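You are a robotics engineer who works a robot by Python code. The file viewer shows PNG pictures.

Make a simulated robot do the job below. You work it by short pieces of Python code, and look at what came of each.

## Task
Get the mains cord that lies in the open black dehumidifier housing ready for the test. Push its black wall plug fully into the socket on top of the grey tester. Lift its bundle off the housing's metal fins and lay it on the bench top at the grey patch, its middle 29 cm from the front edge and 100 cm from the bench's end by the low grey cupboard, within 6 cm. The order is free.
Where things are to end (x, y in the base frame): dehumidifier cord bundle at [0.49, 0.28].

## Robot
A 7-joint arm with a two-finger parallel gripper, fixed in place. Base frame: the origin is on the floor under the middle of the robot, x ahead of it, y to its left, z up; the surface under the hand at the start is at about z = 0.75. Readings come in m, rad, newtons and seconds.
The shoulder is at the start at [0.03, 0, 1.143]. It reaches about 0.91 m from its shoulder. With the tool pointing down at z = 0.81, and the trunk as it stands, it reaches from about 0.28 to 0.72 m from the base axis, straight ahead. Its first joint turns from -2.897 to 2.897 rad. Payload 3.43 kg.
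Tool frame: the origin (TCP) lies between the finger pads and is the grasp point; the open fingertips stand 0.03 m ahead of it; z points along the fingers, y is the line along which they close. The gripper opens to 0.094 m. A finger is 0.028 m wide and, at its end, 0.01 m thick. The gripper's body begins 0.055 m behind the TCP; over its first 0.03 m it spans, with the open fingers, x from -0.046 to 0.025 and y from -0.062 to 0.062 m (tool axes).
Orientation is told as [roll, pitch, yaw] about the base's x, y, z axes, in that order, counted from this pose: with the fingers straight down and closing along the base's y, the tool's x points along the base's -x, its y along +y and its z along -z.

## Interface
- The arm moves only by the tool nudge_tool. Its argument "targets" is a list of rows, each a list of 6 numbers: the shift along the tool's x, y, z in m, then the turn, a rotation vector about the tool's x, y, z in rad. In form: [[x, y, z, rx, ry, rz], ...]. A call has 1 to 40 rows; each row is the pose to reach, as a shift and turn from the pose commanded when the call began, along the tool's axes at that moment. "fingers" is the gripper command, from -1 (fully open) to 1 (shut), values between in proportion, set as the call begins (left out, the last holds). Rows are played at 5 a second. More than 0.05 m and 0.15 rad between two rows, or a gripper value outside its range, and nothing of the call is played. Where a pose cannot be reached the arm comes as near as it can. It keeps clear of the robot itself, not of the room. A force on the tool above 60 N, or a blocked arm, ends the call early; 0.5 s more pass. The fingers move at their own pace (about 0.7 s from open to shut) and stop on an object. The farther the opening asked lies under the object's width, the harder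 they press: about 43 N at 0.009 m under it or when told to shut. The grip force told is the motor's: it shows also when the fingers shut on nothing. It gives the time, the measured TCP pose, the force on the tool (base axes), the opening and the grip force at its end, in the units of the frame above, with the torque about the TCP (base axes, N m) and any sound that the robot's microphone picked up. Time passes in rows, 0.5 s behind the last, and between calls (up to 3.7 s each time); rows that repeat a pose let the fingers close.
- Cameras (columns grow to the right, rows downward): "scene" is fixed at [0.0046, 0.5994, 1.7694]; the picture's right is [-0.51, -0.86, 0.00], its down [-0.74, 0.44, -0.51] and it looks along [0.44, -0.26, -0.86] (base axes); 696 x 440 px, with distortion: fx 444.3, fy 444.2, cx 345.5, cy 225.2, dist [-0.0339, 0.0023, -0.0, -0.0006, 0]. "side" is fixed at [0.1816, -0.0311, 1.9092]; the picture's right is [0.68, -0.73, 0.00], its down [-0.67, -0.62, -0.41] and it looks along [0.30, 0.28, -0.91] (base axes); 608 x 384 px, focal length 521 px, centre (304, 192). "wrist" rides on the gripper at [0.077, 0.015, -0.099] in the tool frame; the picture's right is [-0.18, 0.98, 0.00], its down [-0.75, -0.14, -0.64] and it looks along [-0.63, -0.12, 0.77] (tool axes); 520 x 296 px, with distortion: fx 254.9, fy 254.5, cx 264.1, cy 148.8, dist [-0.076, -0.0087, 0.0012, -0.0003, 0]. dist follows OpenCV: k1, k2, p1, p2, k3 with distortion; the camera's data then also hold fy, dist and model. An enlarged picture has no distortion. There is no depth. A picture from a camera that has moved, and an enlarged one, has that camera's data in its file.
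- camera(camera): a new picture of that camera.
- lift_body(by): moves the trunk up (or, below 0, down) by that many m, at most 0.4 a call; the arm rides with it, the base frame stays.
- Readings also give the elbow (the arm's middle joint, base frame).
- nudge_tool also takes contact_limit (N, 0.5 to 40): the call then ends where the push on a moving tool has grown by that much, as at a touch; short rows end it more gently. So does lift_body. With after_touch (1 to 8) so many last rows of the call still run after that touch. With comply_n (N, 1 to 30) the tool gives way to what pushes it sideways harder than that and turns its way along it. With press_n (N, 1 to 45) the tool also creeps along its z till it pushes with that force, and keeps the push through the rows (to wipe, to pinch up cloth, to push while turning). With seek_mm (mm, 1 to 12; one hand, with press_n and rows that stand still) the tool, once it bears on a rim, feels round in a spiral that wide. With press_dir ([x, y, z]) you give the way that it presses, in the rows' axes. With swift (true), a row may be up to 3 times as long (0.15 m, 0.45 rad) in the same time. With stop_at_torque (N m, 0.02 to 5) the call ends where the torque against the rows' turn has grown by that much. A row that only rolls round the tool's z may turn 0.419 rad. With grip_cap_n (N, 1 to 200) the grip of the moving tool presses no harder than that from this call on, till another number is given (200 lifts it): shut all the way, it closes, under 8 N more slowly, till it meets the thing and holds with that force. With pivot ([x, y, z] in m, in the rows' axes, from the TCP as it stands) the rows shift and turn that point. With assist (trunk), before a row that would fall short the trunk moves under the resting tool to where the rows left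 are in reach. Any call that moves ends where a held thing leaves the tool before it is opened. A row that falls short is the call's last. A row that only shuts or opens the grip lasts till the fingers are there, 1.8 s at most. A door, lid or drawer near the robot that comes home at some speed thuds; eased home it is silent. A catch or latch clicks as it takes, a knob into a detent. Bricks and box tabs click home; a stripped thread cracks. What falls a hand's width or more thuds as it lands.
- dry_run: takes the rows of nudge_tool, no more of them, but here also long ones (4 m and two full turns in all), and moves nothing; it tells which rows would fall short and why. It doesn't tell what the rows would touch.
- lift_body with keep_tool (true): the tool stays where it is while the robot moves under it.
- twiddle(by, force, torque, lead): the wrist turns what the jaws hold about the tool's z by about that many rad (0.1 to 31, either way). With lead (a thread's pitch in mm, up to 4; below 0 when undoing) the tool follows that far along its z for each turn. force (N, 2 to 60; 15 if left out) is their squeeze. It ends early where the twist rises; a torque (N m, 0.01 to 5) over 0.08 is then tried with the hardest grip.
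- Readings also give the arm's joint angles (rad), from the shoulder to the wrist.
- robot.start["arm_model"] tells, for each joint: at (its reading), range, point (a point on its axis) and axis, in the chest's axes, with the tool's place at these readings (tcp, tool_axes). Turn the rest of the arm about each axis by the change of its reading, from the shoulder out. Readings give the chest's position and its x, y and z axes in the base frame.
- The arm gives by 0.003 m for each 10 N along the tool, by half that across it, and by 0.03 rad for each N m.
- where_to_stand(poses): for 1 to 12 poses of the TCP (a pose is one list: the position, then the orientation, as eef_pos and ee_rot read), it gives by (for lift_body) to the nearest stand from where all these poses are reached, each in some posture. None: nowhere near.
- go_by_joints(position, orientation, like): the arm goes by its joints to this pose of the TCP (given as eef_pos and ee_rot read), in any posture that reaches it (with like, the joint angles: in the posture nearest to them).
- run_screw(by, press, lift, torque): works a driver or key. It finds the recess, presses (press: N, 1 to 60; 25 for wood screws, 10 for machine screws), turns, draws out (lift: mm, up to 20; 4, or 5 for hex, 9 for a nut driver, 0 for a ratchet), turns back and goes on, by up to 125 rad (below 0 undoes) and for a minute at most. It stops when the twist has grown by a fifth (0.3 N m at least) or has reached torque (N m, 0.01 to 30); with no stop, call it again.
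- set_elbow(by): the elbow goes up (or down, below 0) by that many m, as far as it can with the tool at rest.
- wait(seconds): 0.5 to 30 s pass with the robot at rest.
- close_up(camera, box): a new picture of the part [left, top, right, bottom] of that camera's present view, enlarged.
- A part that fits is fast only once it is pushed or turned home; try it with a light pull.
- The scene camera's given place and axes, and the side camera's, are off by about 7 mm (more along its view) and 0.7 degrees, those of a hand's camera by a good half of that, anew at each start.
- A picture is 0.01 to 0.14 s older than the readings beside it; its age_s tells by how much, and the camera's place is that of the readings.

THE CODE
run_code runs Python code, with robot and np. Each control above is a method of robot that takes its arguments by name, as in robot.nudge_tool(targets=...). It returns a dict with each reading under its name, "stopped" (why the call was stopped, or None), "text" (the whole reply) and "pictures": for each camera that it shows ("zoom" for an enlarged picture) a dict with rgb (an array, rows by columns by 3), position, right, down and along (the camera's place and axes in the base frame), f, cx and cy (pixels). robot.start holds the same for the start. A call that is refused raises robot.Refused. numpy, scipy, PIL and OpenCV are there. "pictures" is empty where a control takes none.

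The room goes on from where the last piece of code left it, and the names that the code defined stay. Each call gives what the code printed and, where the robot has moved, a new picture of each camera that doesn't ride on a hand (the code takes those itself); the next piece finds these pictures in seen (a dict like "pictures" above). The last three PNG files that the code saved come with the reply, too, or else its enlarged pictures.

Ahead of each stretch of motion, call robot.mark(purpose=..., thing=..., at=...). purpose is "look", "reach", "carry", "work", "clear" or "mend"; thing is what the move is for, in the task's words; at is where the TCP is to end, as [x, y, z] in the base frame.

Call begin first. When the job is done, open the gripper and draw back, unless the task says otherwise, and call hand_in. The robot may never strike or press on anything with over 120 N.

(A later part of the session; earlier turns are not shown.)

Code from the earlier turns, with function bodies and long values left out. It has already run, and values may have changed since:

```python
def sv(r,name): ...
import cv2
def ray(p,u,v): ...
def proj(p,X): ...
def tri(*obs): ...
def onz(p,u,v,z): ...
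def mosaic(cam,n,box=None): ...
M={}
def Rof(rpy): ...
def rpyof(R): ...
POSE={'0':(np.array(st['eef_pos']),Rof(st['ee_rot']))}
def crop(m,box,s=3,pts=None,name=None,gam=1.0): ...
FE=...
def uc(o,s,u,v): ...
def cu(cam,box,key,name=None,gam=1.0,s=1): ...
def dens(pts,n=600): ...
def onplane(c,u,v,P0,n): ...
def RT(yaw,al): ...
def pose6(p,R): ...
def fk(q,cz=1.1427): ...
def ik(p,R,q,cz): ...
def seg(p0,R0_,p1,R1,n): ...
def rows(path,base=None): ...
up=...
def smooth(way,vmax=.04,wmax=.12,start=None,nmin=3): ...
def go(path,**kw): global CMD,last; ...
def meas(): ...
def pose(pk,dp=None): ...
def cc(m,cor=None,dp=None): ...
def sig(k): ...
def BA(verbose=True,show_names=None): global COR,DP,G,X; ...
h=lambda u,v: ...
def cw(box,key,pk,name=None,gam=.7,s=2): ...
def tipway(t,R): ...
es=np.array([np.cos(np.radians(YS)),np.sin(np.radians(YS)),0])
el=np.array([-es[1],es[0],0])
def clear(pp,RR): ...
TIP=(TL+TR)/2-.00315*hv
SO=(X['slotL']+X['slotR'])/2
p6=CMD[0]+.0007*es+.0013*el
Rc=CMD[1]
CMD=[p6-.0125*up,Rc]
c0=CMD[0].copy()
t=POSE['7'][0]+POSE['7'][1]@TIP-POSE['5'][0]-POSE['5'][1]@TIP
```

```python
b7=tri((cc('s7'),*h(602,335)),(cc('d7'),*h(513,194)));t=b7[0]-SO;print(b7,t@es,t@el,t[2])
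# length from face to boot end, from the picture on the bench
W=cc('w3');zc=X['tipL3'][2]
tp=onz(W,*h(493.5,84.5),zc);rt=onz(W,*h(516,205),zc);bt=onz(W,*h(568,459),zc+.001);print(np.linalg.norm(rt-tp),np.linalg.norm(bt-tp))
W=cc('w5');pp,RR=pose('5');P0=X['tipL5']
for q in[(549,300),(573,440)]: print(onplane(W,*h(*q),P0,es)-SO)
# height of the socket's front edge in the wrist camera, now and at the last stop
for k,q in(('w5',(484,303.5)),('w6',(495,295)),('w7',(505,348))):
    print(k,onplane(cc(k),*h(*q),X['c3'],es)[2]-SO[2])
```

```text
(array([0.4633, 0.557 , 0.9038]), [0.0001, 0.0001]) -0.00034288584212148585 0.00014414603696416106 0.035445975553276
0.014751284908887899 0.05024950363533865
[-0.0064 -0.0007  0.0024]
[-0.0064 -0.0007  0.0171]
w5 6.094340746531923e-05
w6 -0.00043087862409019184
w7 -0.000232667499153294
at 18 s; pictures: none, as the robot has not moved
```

```python
c0=CMD[0].copy()
robot.mark(purpose='work',thing='black wall plug',at=[float(v) for v in POSE['7'][0]])
go([(c0+d*up,Rc) for d in(.004,.0075,.0092,.0092,.0092)])
POSE['8']=meas()
cu('side',[187,120,213,142],'d8','b.png',.8,2);cu('scene',[235,248,285,282],'s8','c.png',.6,2);
```

```text
clock: 19.4
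eef_pos: [0.451, 0.5335, 0.8957]
ee_rot: [-0.014, -1.311, 1.044]
ft_force: [0.9, 0.8, 1.6]
mean force: [0.66, 0.13, 1.58]
wrist_torque: [0.07, -0.07, -0.03]
gripper_width: 0.0229
gripper_force: 43.1
joint angles: [-0.801, 1.152, 0.068, 1.688, -0.213, -1.004, 0.0]
elbow: [0.2699, 0.2516, 1.2552]
joints allow a turn about the tool's z of: [4.887, -4.712]
trunk travel left (down, up): [-0.152, 0.438]
chest position: [-0.0004, 0.0003, 1.1422]
chest axes: [[1.0, 0.0001, -0.0002], [-0.0001, 1.0, -0.0001], [0.0002, 0.0001, 1.0]]
err [ 0.0025 -0.0017  0.0014] [-0.0001 -0.0041 -0.0051]
at 19 s; pictures: scene, side, b.png, c.png
```

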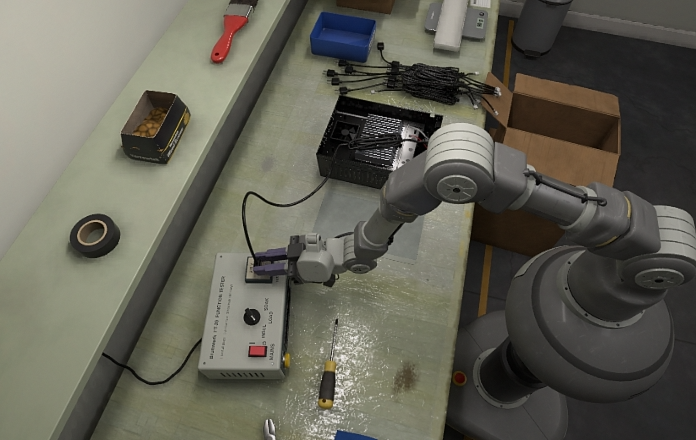

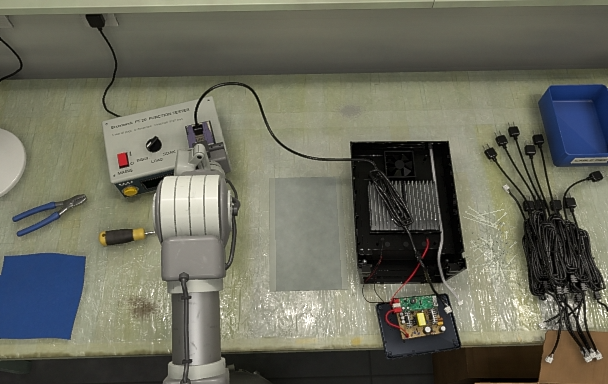

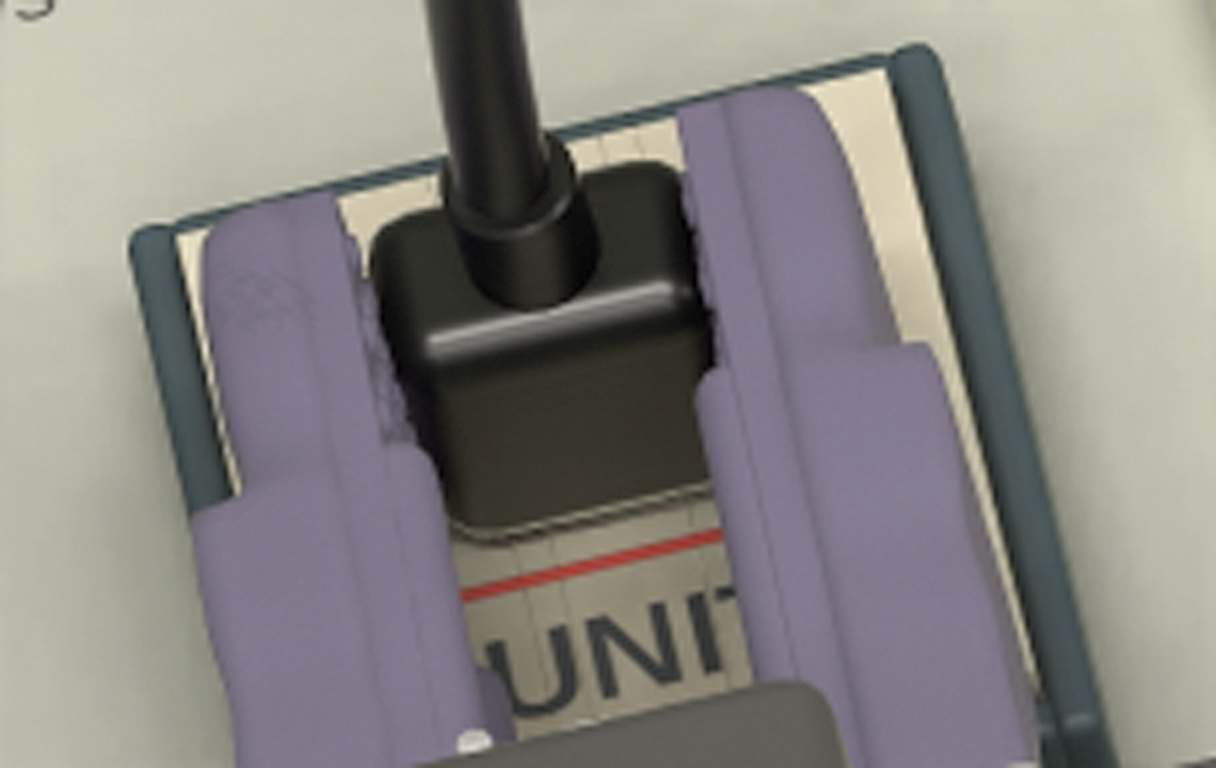

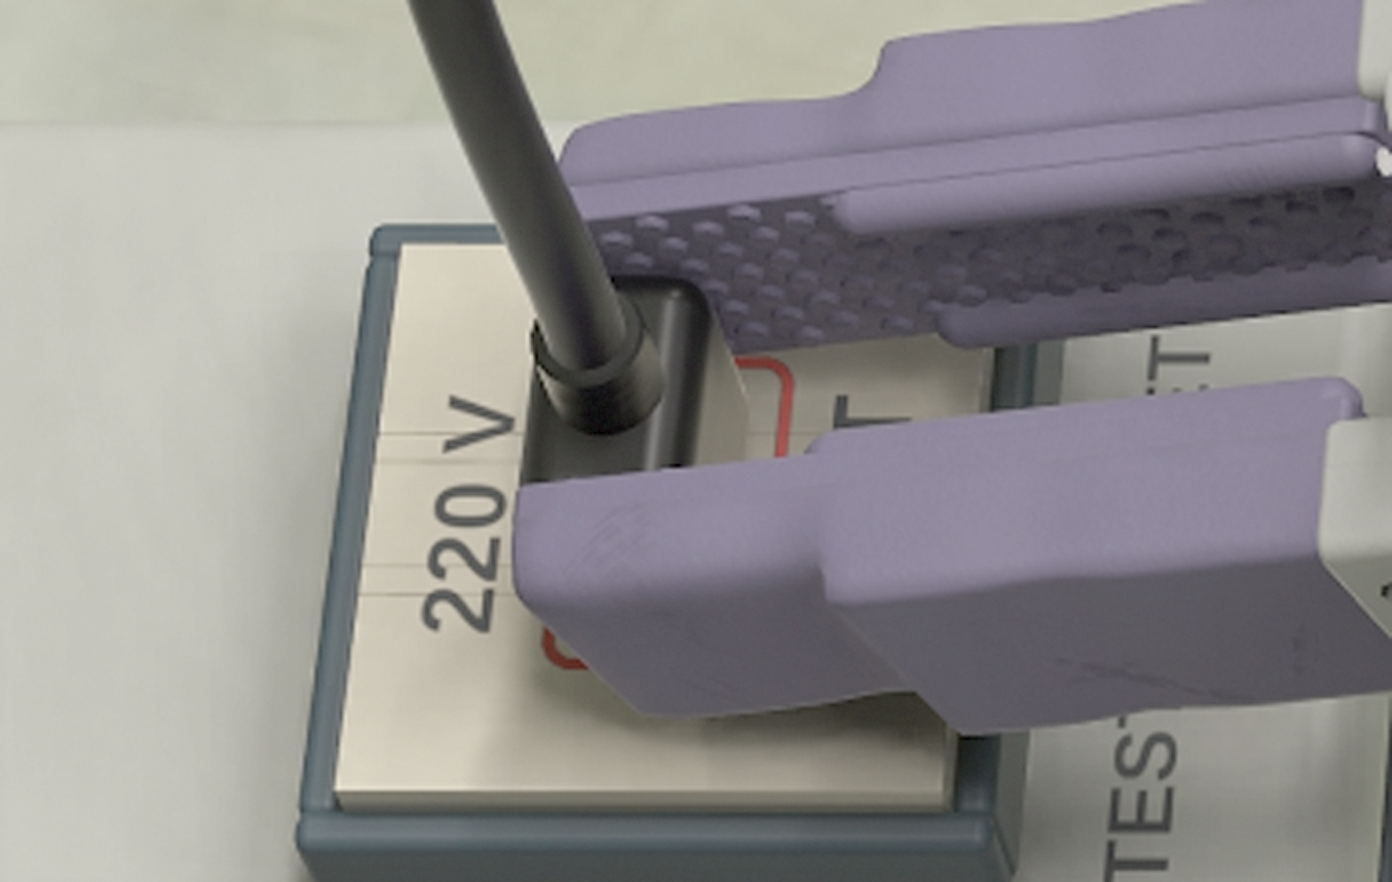

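```python
c0=CMD[0].copy()
go([(c0+d*up,Rc) for d in(.0023,.0023,.0023)])
POSE['9']=meas()
cu('side',[187,120,213,142],'d9','a.png',.8,2);cu('scene',[235,248,285,282],'s9')
def shift(k0,k1,box):
    A=M[k0]['rgb'][box[1]:box[3],box[0]:box[2]];r=cv2.matchTemplate(M[k1]['rgb'],A,cv2.TM_CCOEFF_NORMED);_,v,_,l=cv2.minMaxLoc(r)
    x,y=l;dx=.5*(r[y,x-1]-r[y,x+1])/(r[y,x-1]-2*r[y,x]+r[y,x+1]);dy=.5*(r[y-1,x]-r[y+1,x])/(r[y-1,x]-2*r[y,x]+r[y+1,x])
    return np.array([x+dx-box[0],y+dy-box[1]]),v
def boot(ks,kd):
    s,v1=shift('s7',ks,[272,160,338,222]);d,v2=shift('d7',kd,[225,95,300,165])
    t=tri((cc(ks),*(h(602,335)+s)),(cc(kd),*(h(513,194)+d)))[0]-SO;print(ks,round(t@es,4),round(t@el,4),round(t[2],4),round(v1,2),round(v2,2))
boot('s8','d8');boot('s9','d9')
cu('side',[345,140,465,330],'d9b','b.png',.55,2);cu('scene',[325,110,425,180],'s9b','c.png',.55,2);
```

```text
clock: 20.1
eef_pos: [0.4511, 0.5337, 0.8958]
ee_rot: [-0.014, -1.307, 1.041]
ft_force: [1.3, -1.9, -5.3]
mean force: [1.72, -0.88, -3.44]
wrist_torque: [-0.04, 0.01, -0.02]
gripper_width: 0.0229
gripper_force: 42.9
joint angles: [-0.801, 1.148, 0.068, 1.689, -0.211, -0.997, -0.002]
elbow: [0.2671, 0.2526, 1.2582]
joints allow a turn about the tool's z of: [4.887, -4.712]
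trunk travel left (down, up): [-0.152, 0.438]
chest position: [-0.0, 0.0005, 1.1423]
chest axes: [[1.0, -0.0002, -0.0006], [0.0002, 1.0, -0.0004], [0.0006, 0.0004, 1.0]]
err [ 0.0026 -0.0015 -0.0008] [-0.0036 -0.0021 -0.0081]
s8 0.0006 0.0002 0.0354 0.92 0.98
s9 0.0007 0.0002 0.0355 0.94 0.97
at 20 s; pictures: scene, side, a.png, b.png, c.png
```

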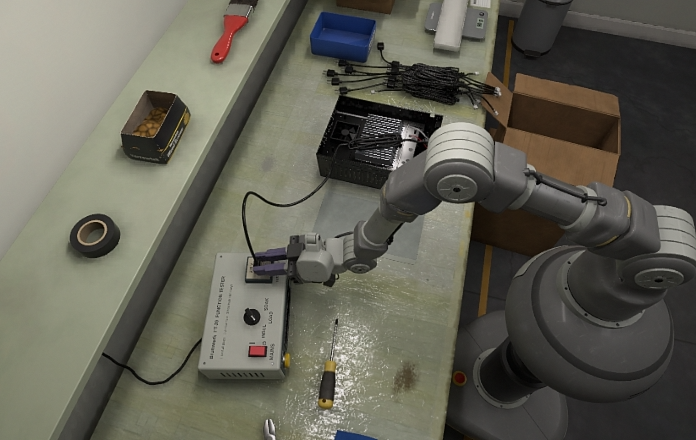

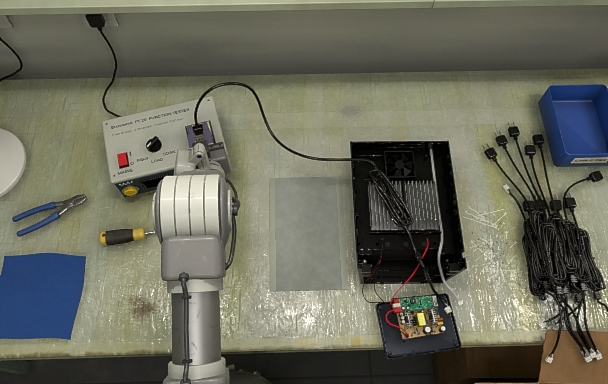

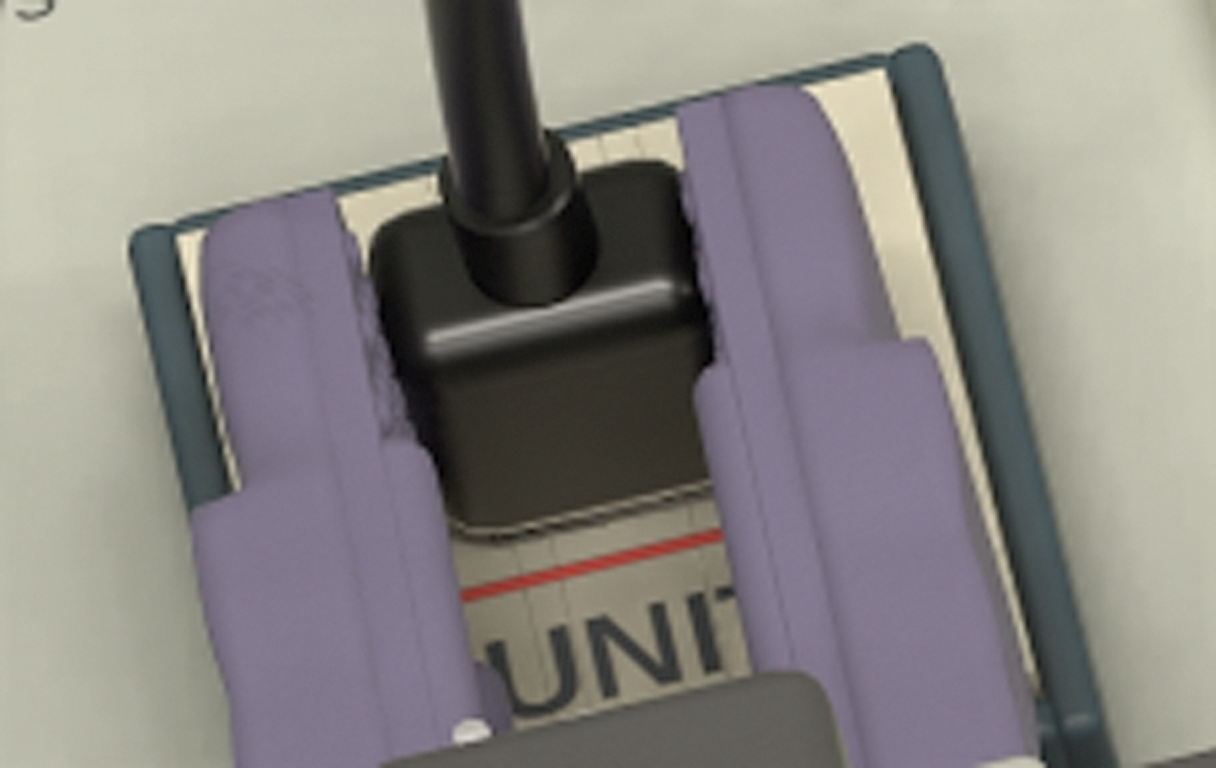

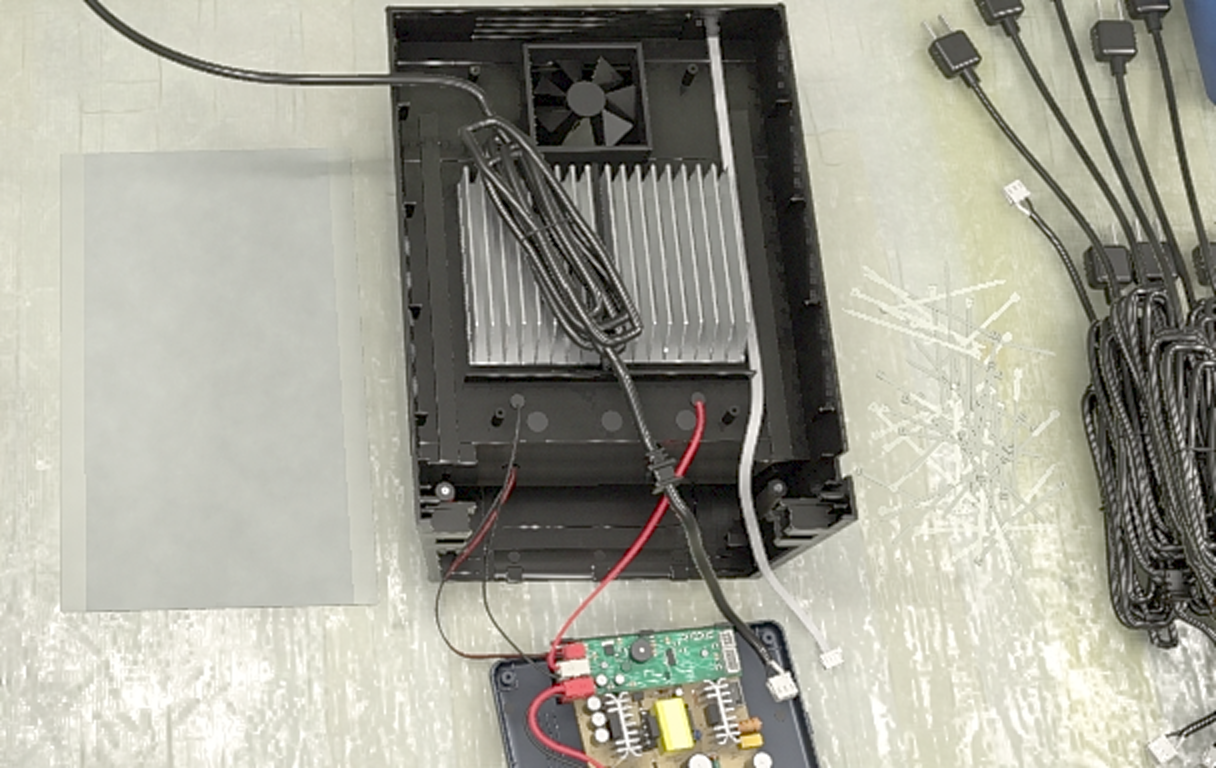

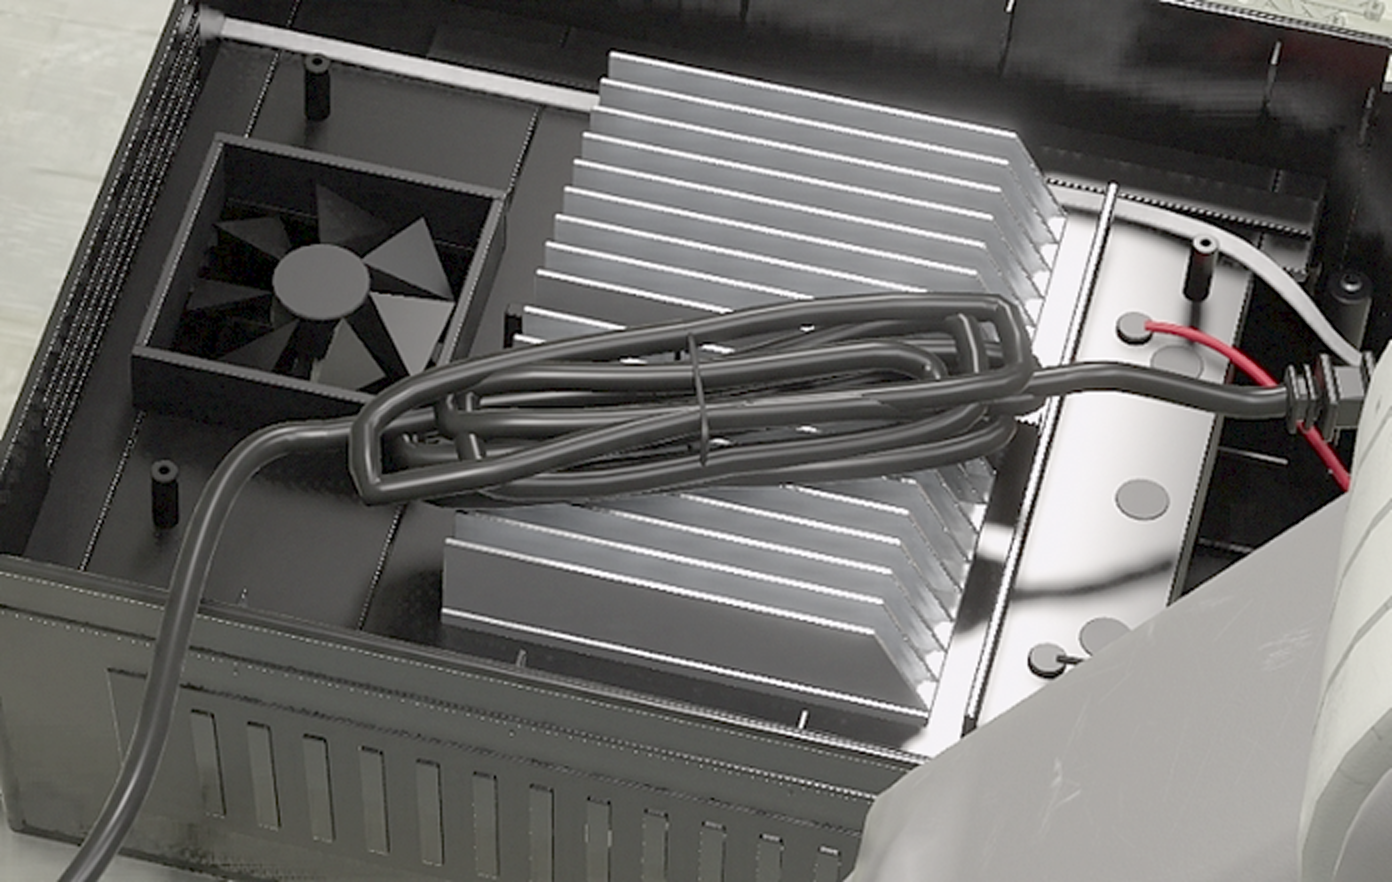

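```python
cu('side',[360,162,425,232],'d9c','a.png',.55,2)
S=cc('s9b');D=cc('d9b')
for n,s,d in [('tieR',(692,335),(563,217)),('tieL',(703,462),(524,243)),('farL',(375,492),(466,134)),('nearL',(1020,378),(608,345)),('nearR',(1003,303),(638,326)),('finfar',(448,541),(467,167)),('grommet',(1330,392),(663,470)),('finR',(612,53),(724,165))]:
    print(n,tri((S,*h(*s)),(D,*h(*d))))
cu('side',[180,70,400,200],'d9l','b.png',.8,2);cu('scene',[220,130,380,280],'s9l','c.png',.8,2);
```

```text
tieR (array([0.6453, 0.1353, 0.8863]), [0.0007, 0.0007])
tieL (array([0.6265, 0.1434, 0.8698]), [0.0006, 0.0006])
farL (array([0.6537, 0.2078, 0.8712]), [0.0003, 0.0003])
nearL (array([0.6111, 0.0738, 0.8715]), [0.0003, 0.0003])
nearR (array([0.6274, 0.0684, 0.8767]), [0.0003, 0.0003])
finfar (array([0.6431, 0.1966, 0.8602]), [0.0003, 0.0003])
grommet (array([0.5824, 0.0112, 0.859 ]), [0.0004, 0.0004])
finR (array([0.7402, 0.0947, 0.8643]), [0.0005, 0.0005])
at 20 s; pictures: a.png, b.png, c.png
```

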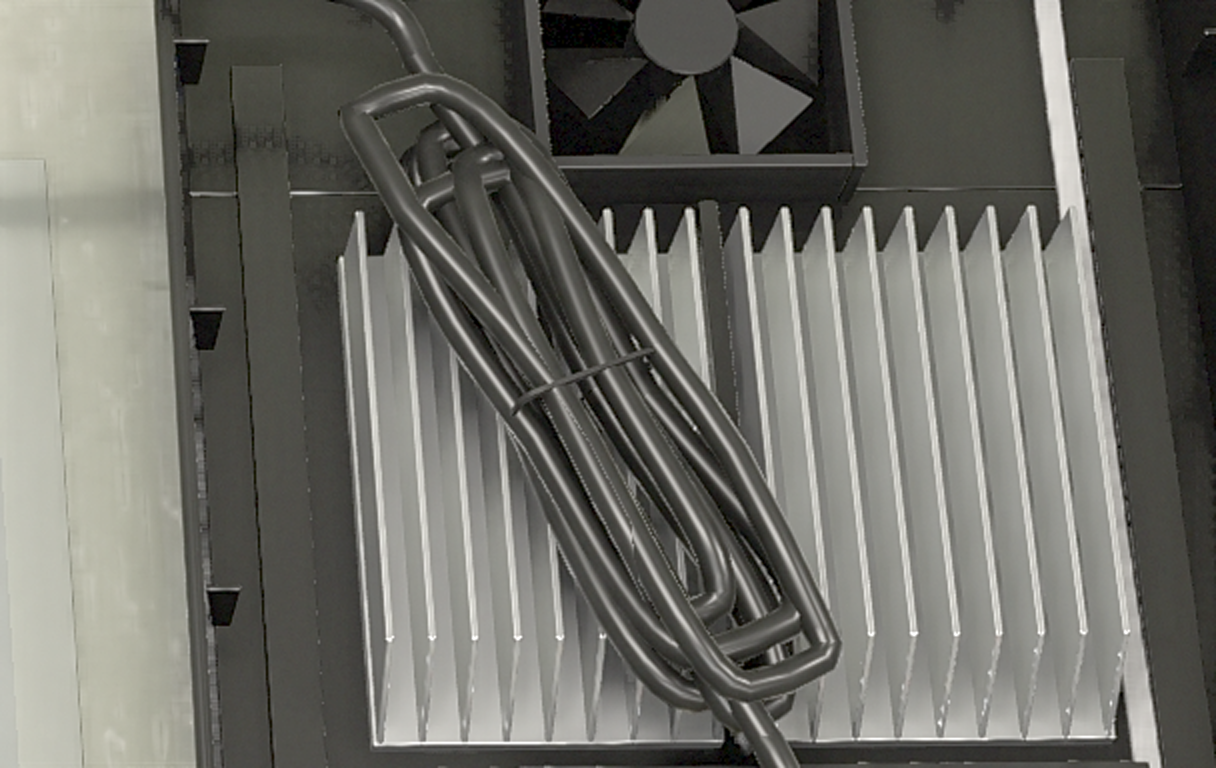

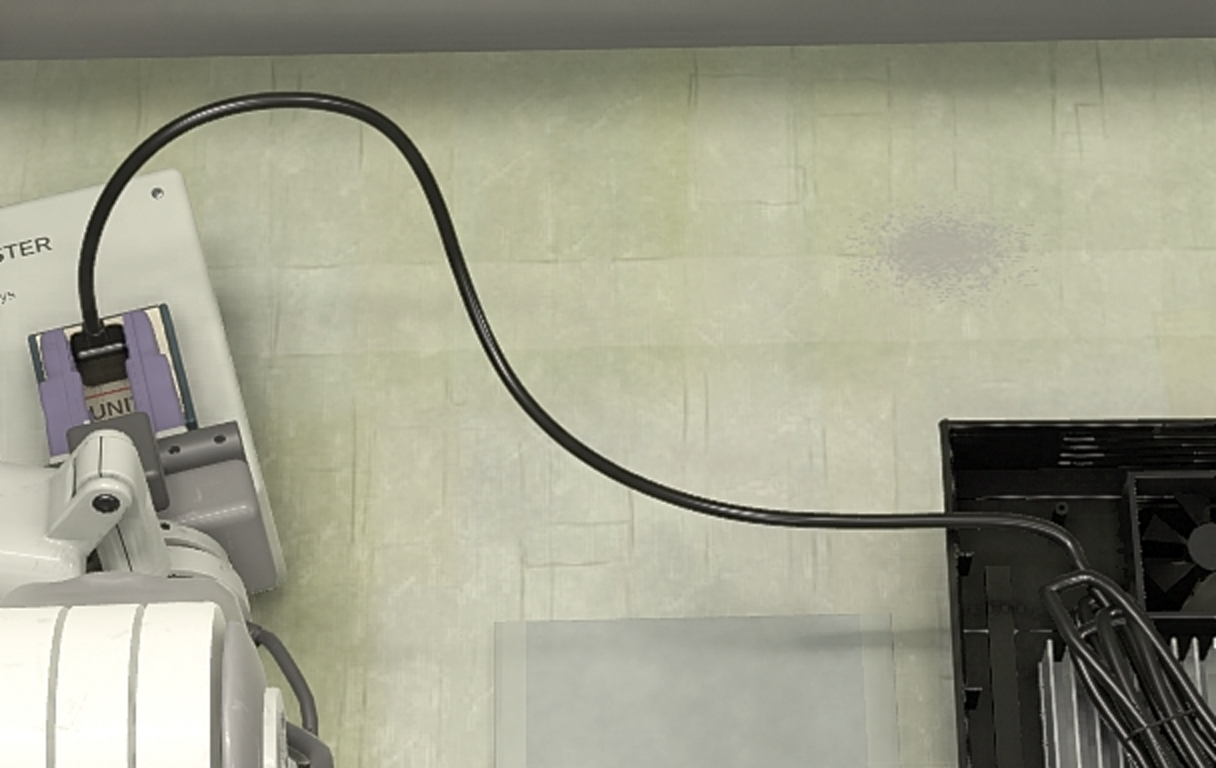

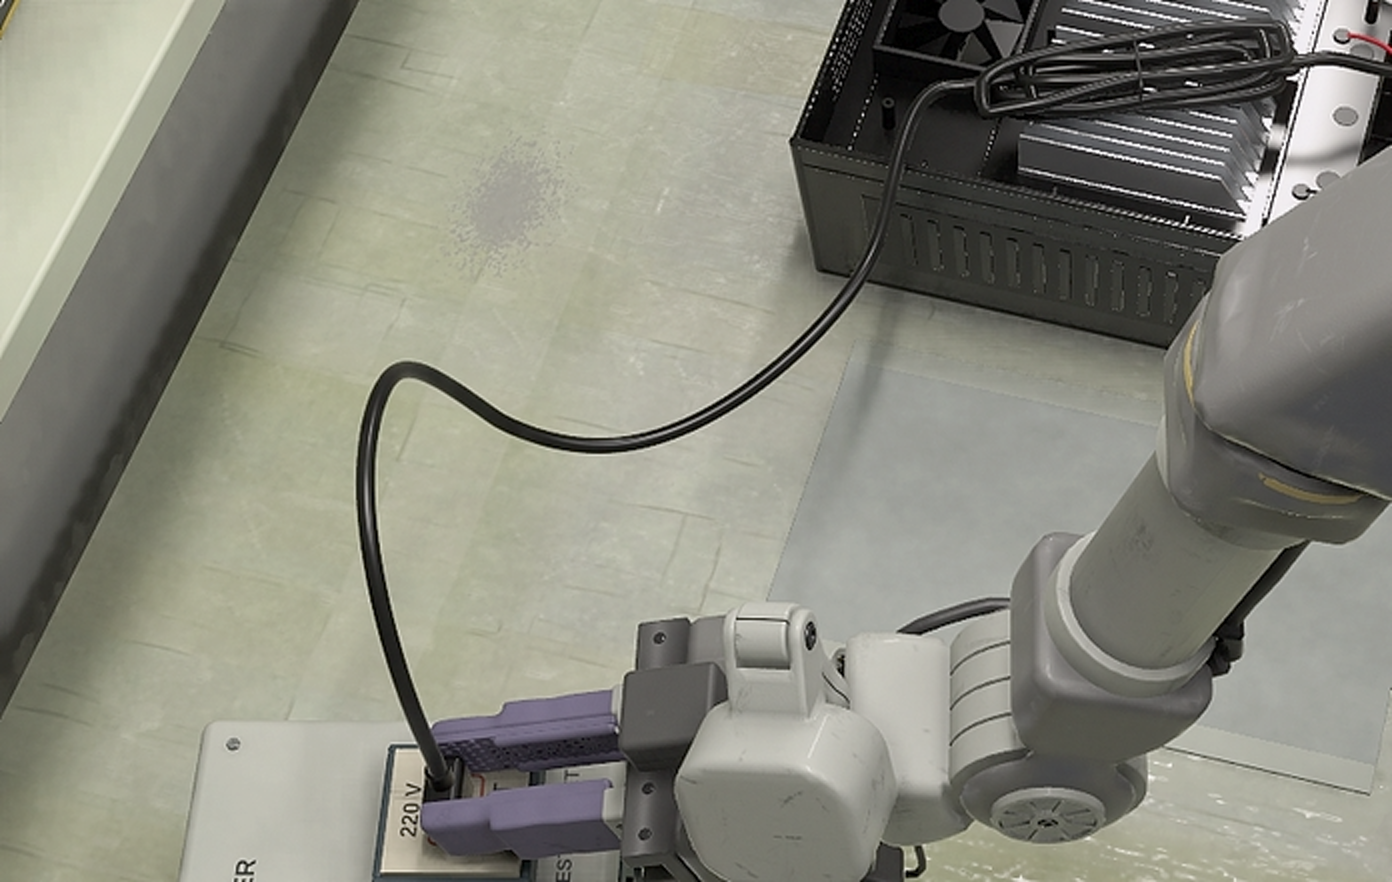

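```python
D=cc('d9c')
eL,eR=onz(D,*h(503,412),.870),onz(D,*h(668,345),.879);fa=onz(D,*h(400,85),.873);ne=onz(D,*h(785,690),.874)
BC=(eL+eR)/2;print(eL,eR,BC,np.linalg.norm((eL-eR)[:2]),fa,ne,(fa+ne)/2,np.degrees(np.arctan2(*(fa-ne)[[1,0]])))
l1,l2=onz(D,*h(405,265),.868),onz(D,*h(625,660),.866);r1,r2=onz(D,*h(560,175),.877),onz(D,*h(790,540),.877)
print(np.degrees(np.arctan2(*(l1-l2)[[1,0]])),np.degrees(np.arctan2(*(r1-r2)[[1,0]])),(l1+l2+r1+r2)/4)
print('fin',tri((cc('s9b'),*h(448,541)),(D,*h(359,212))),tri((cc('s9b'),*h(872,631)),(D,*h(390,637))))
YB=73.5;Rb=RT(YB,0);pb=np.array([.638,.139,.8945])
pback=CMD[0]-.05*Rc[:,2]+.004*up
path1=[(CMD[0].copy(),Rc)]*2+smooth([(pback,Rc)],vmax=.03)
path2=smooth([(np.array([.425,.42,.945]),RT(61,-64)),(np.array([.52,.25,.995]),RT(68,-24)),(pb+.06*up,Rb)],start=(pback,Rc),vmax=.035,wmax=.12)
for q in path2: print(q[0],clear(*q))
print(robot.dry_run(targets=rows(path1+path2+[(pb,Rb)]))['text'])
```

```text
[0.625  0.1458 0.87  ] [0.6545 0.1299 0.879 ] [0.6397 0.1378 0.8745] 0.03353545897448695 [0.6646 0.2065 0.873 ] [0.6159 0.0683 0.874 ] [0.6402 0.1374 0.8735] 70.61138418308578
68.16779226794537 70.16644271267599 [0.6371 0.1332 0.872 ]
fin (array([0.6426, 0.1967, 0.8607]), [0.0001, 0.0001]) (array([0.5771, 0.1327, 0.8603]), [0.0001, 0.0001])
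[0.4239 0.4837 0.9181] {'tip': (0.009, 0.127), 'fing': (0.028, 0.146), 'body': (0.08, 0.16), 'cam': (0.113, 0.097), 'block': (0.143, 0.21)}
[0.4241 0.4638 0.9271] {'tip': (0.017, 0.135), 'fing': (0.036, 0.154), 'body': (0.101, 0.171), 'cam': (0.134, 0.112), 'block': (0.163, 0.224)}
[0.4247 0.4336 0.9399] {'tip': (0.04, 0.146), 'fing': (0.055, 0.165), 'body': (0.133, 0.189), 'cam': (0.166, 0.134), 'block': (0.194, 0.244)}
[0.4268 0.403  0.9512] {'tip': (0.069, 0.155), 'fing': (0.081, 0.174), 'body': (0.164, 0.206), 'cam': (0.199, 0.158), 'block': (0.223, 0.264)}
[0.4356 0.3738 0.9623] {'tip': (0.098, 0.164), 'fing': (0.105, 0.183), 'body': (0.191, 0.224), 'cam': (0.229, 0.183), 'block': (0.247, 0.285)}
[0.4489 0.3471 0.9724] {'tip': (0.127, 0.173), 'fing': (0.127, 0.192), 'body': (0.213, 0.24), 'cam': (0.253, 0.208), 'block': (0.266, 0.303)}
[0.4649 0.3219 0.9812] {'tip': (0.157, 0.182), 'fing': (0.147, 0.199), 'body': (0.228, 0.255), 'cam': (0.277, 0.232), 'block': (0.282, 0.319)}
[0.4831 0.2971 0.9884] {'tip': (0.188, 0.189), 'fing': (0.169, 0.206), 'body': (0.244, 0.269), 'cam': (0.301, 0.254), 'block': (0.294, 0.333)}
[0.5029 0.2719 0.9934] {'tip': (0.22, 0.195), 'fing': (0.193, 0.21), 'body': (0.26, 0.279), 'cam': (0.325, 0.273), 'block': (0.304, 0.343)}
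[0.523  0.2461 0.995 ] {'tip': (0.252, 0.197), 'fing': (0.219, 0.212), 'body': (0.276, 0.286), 'cam': (0.348, 0.288), 'block': (0.313, 0.349)}
[0.5442 0.2212 0.9925] {'tip': (0.283, 0.197), 'fing': (0.245, 0.21), 'body': (0.292, 0.287), 'cam': (0.369, 0.298), 'block': (0.32, 0.349)}
[0.5667 0.1982 0.9866] {'tip': (0.313, 0.193), 'fing': (0.27, 0.204), 'body': (0.306, 0.285), 'cam': (0.387, 0.303), 'block': (0.326, 0.345)}
[0.5901 0.1769 0.9781] {'tip': (0.342, 0.186), 'fing': (0.295, 0.196), 'body': (0.32, 0.279), 'cam': (0.404, 0.303), 'block': (0.332, 0.337)}
[0.6139 0.1572 0.9672] {'tip': (0.369, 0.177), 'fing': (0.32, 0.186), 'body': (0.335, 0.27), 'cam': (0.419, 0.3), 'block': (0.339, 0.326)}
[0.63   0.1449 0.9589] {'tip': (0.387, 0.17), 'fing': (0.337, 0.179), 'body': (0.345, 0.263), 'cam': (0.43, 0.297), 'block': (0.344, 0.317)}
[0.638  0.139  0.9545] {'tip': (0.396, 0.166), 'fing': (0.345, 0.174), 'body': (0.35, 0.259), 'cam': (0.434, 0.294), 'block': (0.346, 0.312)}
every row is in reach
at 20 s; pictures: scene, side
```

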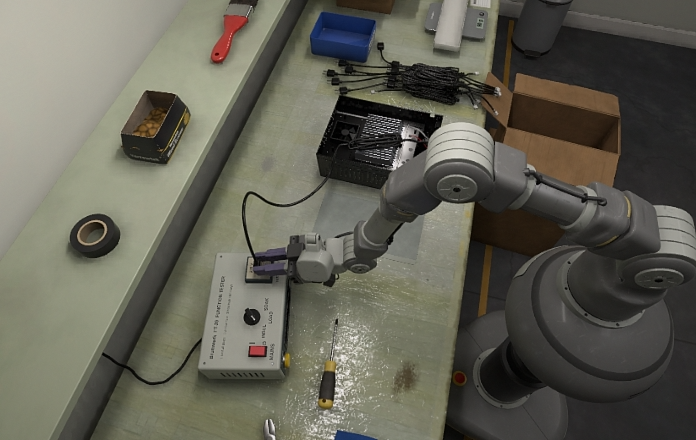

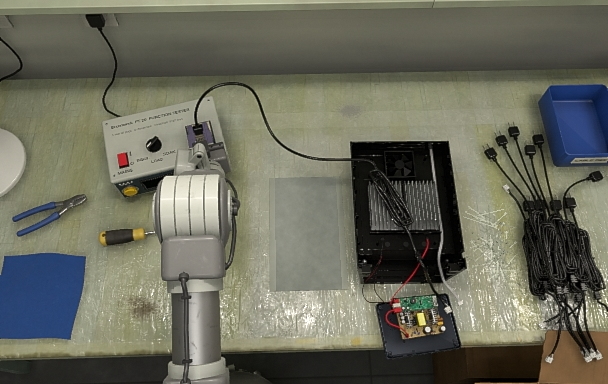

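```python
YB=70;Rb=RT(YB,0);pb=np.array([.6392,.137,.8932])
robot.mark(purpose='clear',thing='black wall plug',at=[float(v) for v in pback])
go(path1,fingers=-0.38)
if not last['stopped']:
    path2=smooth([(np.array([.43,.42,.945]),RT(61,-64)),(np.array([.525,.25,.99]),RT(66,-24)),(pb+.055*up,Rb)],vmax=.035,wmax=.12)
    robot.mark(purpose='reach',thing='dehumidifier cord bundle',at=[float(v) for v in pb])
    go(path2)
POSE['10']=meas()
cu('side',[187,120,213,142],'d10','b.png',.8,2);cu('scene',[235,248,285,282],'s10','c.png',.7,2);boot('s10','d10')
m=cw([100,0,420,200],'w10','10')
crop(m,[0,0,520,296],2,proj(cc('w10'),[[*pb[:2],.88],eL,eR,fa,ne]),'a.png',.6);
```

```text
clock: 23.2
eef_pos: [0.4241, 0.4918, 0.9139]
ee_rot: [-0.012, -1.309, 1.041]
ft_force: [0.9, -1.0, 0.5]
wrist_torque: [0.01, -0.03, -0.02]
gripper_width: 0.0653
gripper_force: 0.0
joint angles: [-0.778, 1.056, 0.066, 1.897, -0.218, -1.112, -0.019]
elbow: [0.268, 0.2373, 1.2896]
joints allow a turn about the tool's z of: [4.887, -4.712]
trunk travel left (down, up): [-0.152, 0.438]
chest position: [-0.0003, 0.0003, 1.1423]
chest axes: [[1.0, 0.0, -0.0002], [0.0, 1.0, -0.0001], [0.0002, 0.0001, 1.0]]
err [ 0.0002 -0.0018  0.0003] [-0.0016 -0.0027 -0.0062]
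clock: 27.1
eef_pos: [0.6388, 0.1349, 0.9488]
ee_rot: [0.001, -0.001, 1.216]
ft_force: [0.3, 0.3, 0.0]
wrist_torque: [-0.01, -0.05, 0.02]
gripper_width: 0.0653
gripper_force: 0.1
joint angles: [-0.536, 1.075, -0.62, 1.182, -2.519, -1.07, 1.799]
elbow: [0.3283, 0.1503, 1.2909]
joints allow a turn about the tool's z of: [1.396, -4.887]
trunk travel left (down, up): [-0.152, 0.438]
chest position: [-0.0002, 0.0003, 1.1424]
chest axes: [[1.0, 0.0, -0.0003], [0.0, 1.0, -0.0001], [0.0003, 0.0001, 1.0]]
err [-0.0004 -0.0021  0.0006] [ 0.0013  0.0006 -0.0057]
s10 0.0009 -0.0 0.0351 0.82 0.91
at 27 s; pictures: scene, side, b.png, c.png, a.png
```

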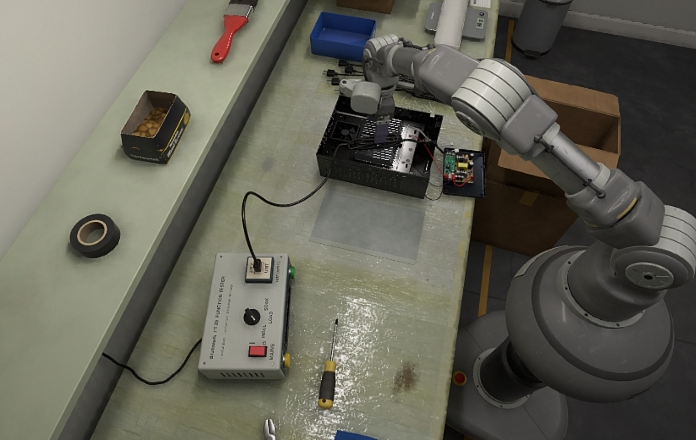

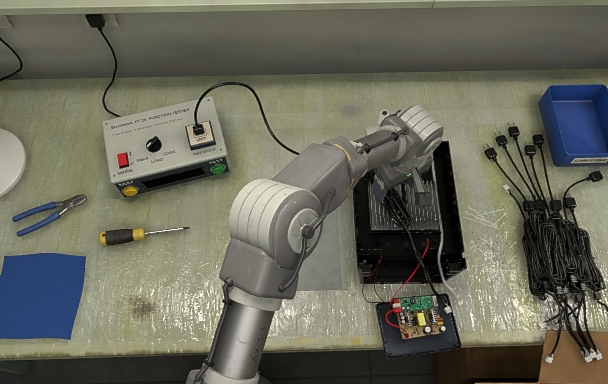

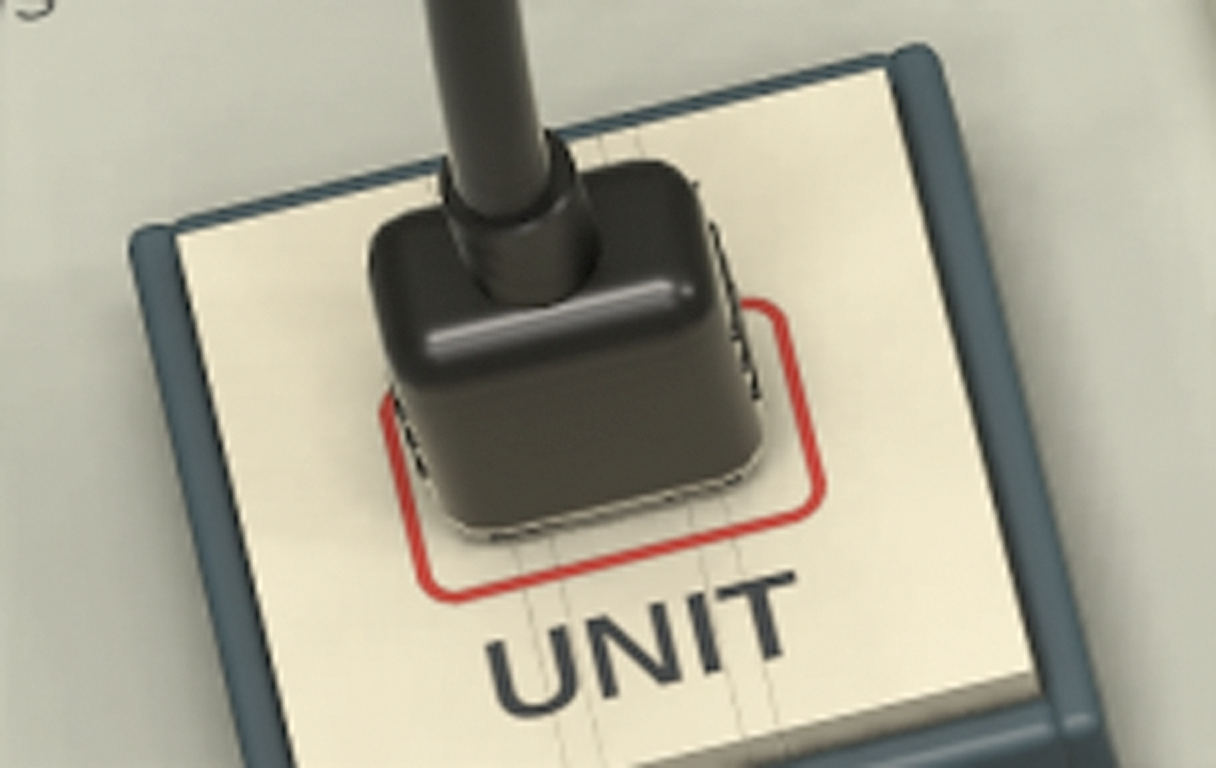

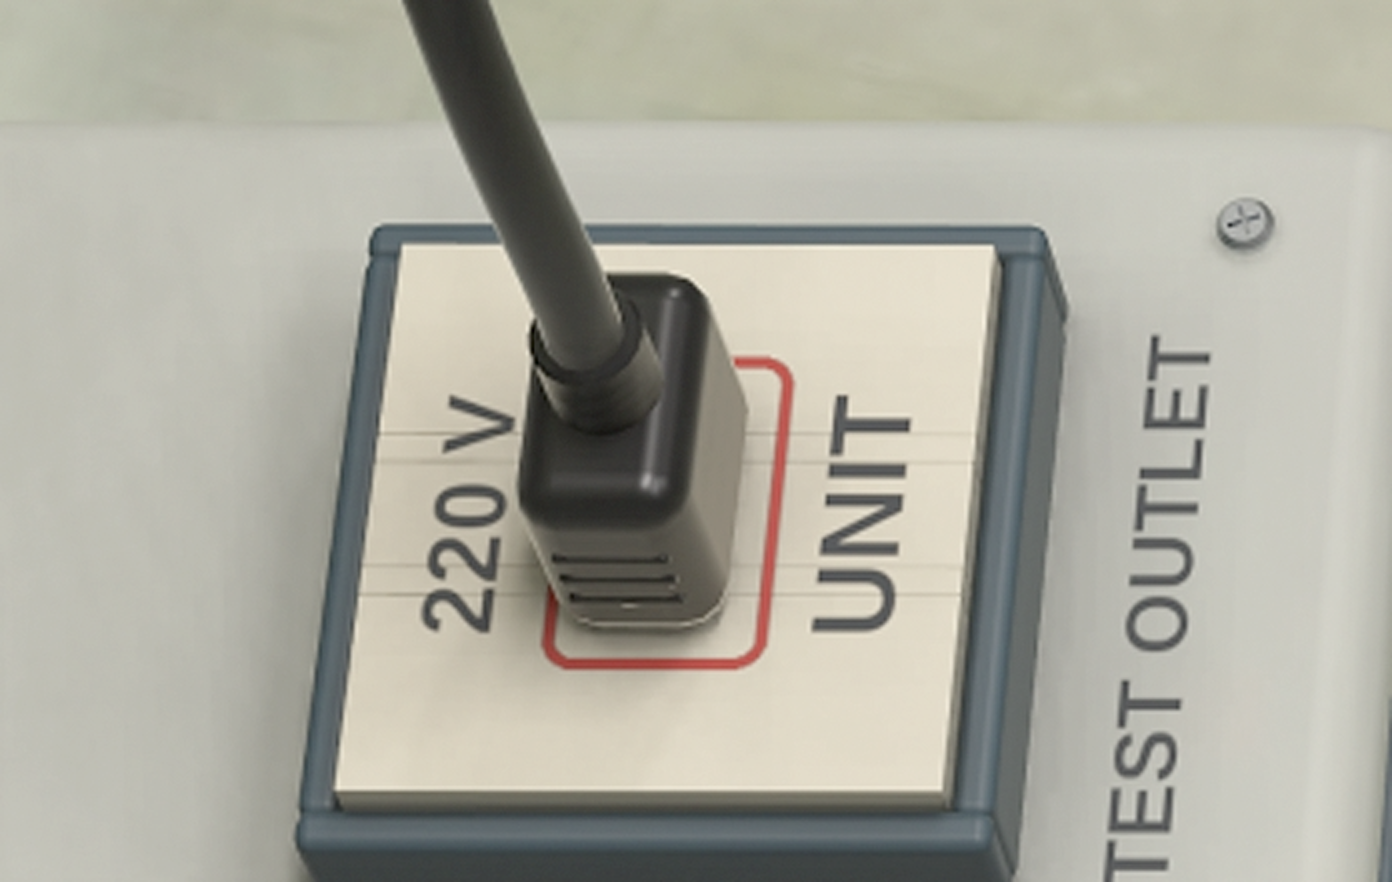

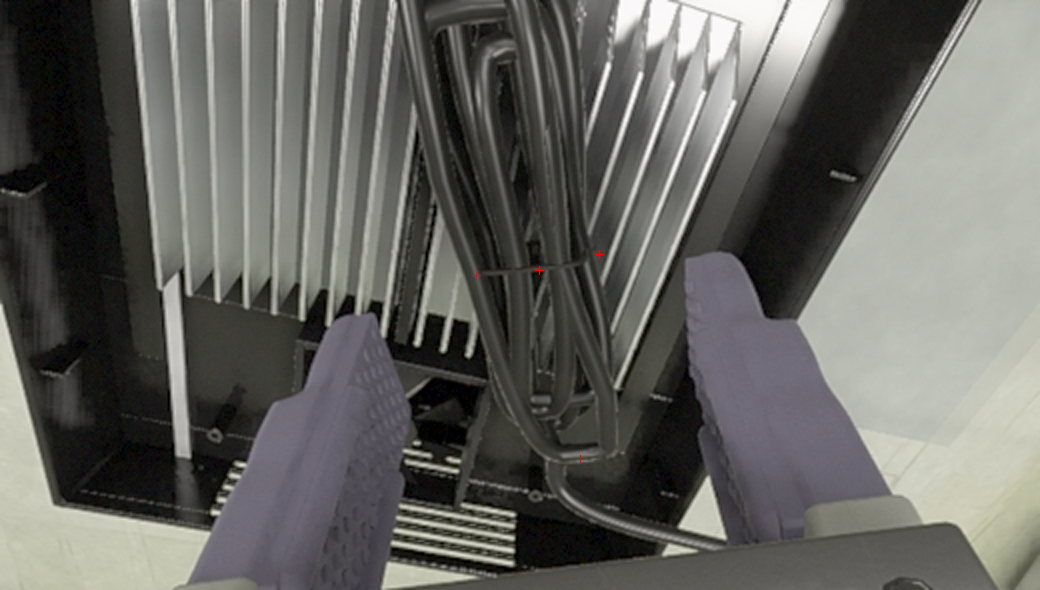

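```python
pb=pb+np.array([.0004,.002,0])-.0008*Rb[:,1]
robot.mark(purpose='reach',thing='dehumidifier cord bundle',at=[float(v) for v in pb])
go(seg(*CMD,pb,Rb,5),contact_limit=6)
if not last['stopped']:
    go([(pb,Rb)]*2,fingers=1)
POSE['11']=meas()
cw([100,0,420,200],'w11','11','a.png',.6);cu('scene',[320,85,470,205],'s11','b.png',.6,2);
Rp=RT(55,0);pl=np.array([.49,.28,pb[2]-.8605+.7503])
for zt in(1.05,1.09):
    print(robot.dry_run(targets=rows([(np.array([.632,.12,.97]),Rb),(np.array([.62,.11,zt]),Rb),(np.array([.48,.25,zt]),Rp),(np.array([.46,.24,.95]),Rp),(pl,Rp)]))['text'])
```

```text
clock: 29.7
eef_pos: [0.6416, 0.1385, 0.8929]
ee_rot: [0.001, -0.003, 1.216]
ft_force: [-0.7, -0.1, 0.1]
wrist_torque: [0.0, -0.03, 0.03]
gripper_width: 0.0653
gripper_force: 0.1
joint angles: [-0.522, 1.176, -0.599, 1.15, -2.473, -1.004, 1.789]
elbow: [0.3407, 0.1537, 1.255]
joints allow a turn about the tool's z of: [1.396, -4.887]
trunk travel left (down, up): [-0.152, 0.438]
chest position: [-0.0002, 0.0002, 1.1424]
chest axes: [[1.0, 0.0, -0.0004], [0.0, 1.0, -0.0001], [0.0004, 0.0001, 1.0]]
err [ 0.0012 -0.0002 -0.0003] [ 0.0032 -0.0001 -0.0057]
clock: 30.9
eef_pos: [0.6417, 0.138, 0.8921]
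ee_rot: [-0.001, -0.001, 1.216]
ft_force: [0.8, 0.4, 1.2]
mean force: [0.08, 0.05, 0.6]
wrist_torque: [-0.03, 0.01, 0.02]
gripper_width: 0.0368
gripper_force: 43.0
joint angles: [-0.524, 1.175, -0.602, 1.15, -2.473, -1.004, 1.791]
elbow: [0.3415, 0.1544, 1.2532]
joints allow a turn about the tool's z of: [1.396, -4.887]
trunk travel left (down, up): [-0.152, 0.438]
chest position: [-0.0003, 0.0002, 1.1424]
chest axes: [[1.0, 0.0, -0.0002], [0.0, 1.0, -0.0001], [0.0002, 0.0001, 1.0]]
err [ 0.0013 -0.0007 -0.0011] [ 0.0006 -0.0013 -0.0057]
every row is in reach
every row is in reach
at 31 s; pictures: scene, side, a.png, b.png
```

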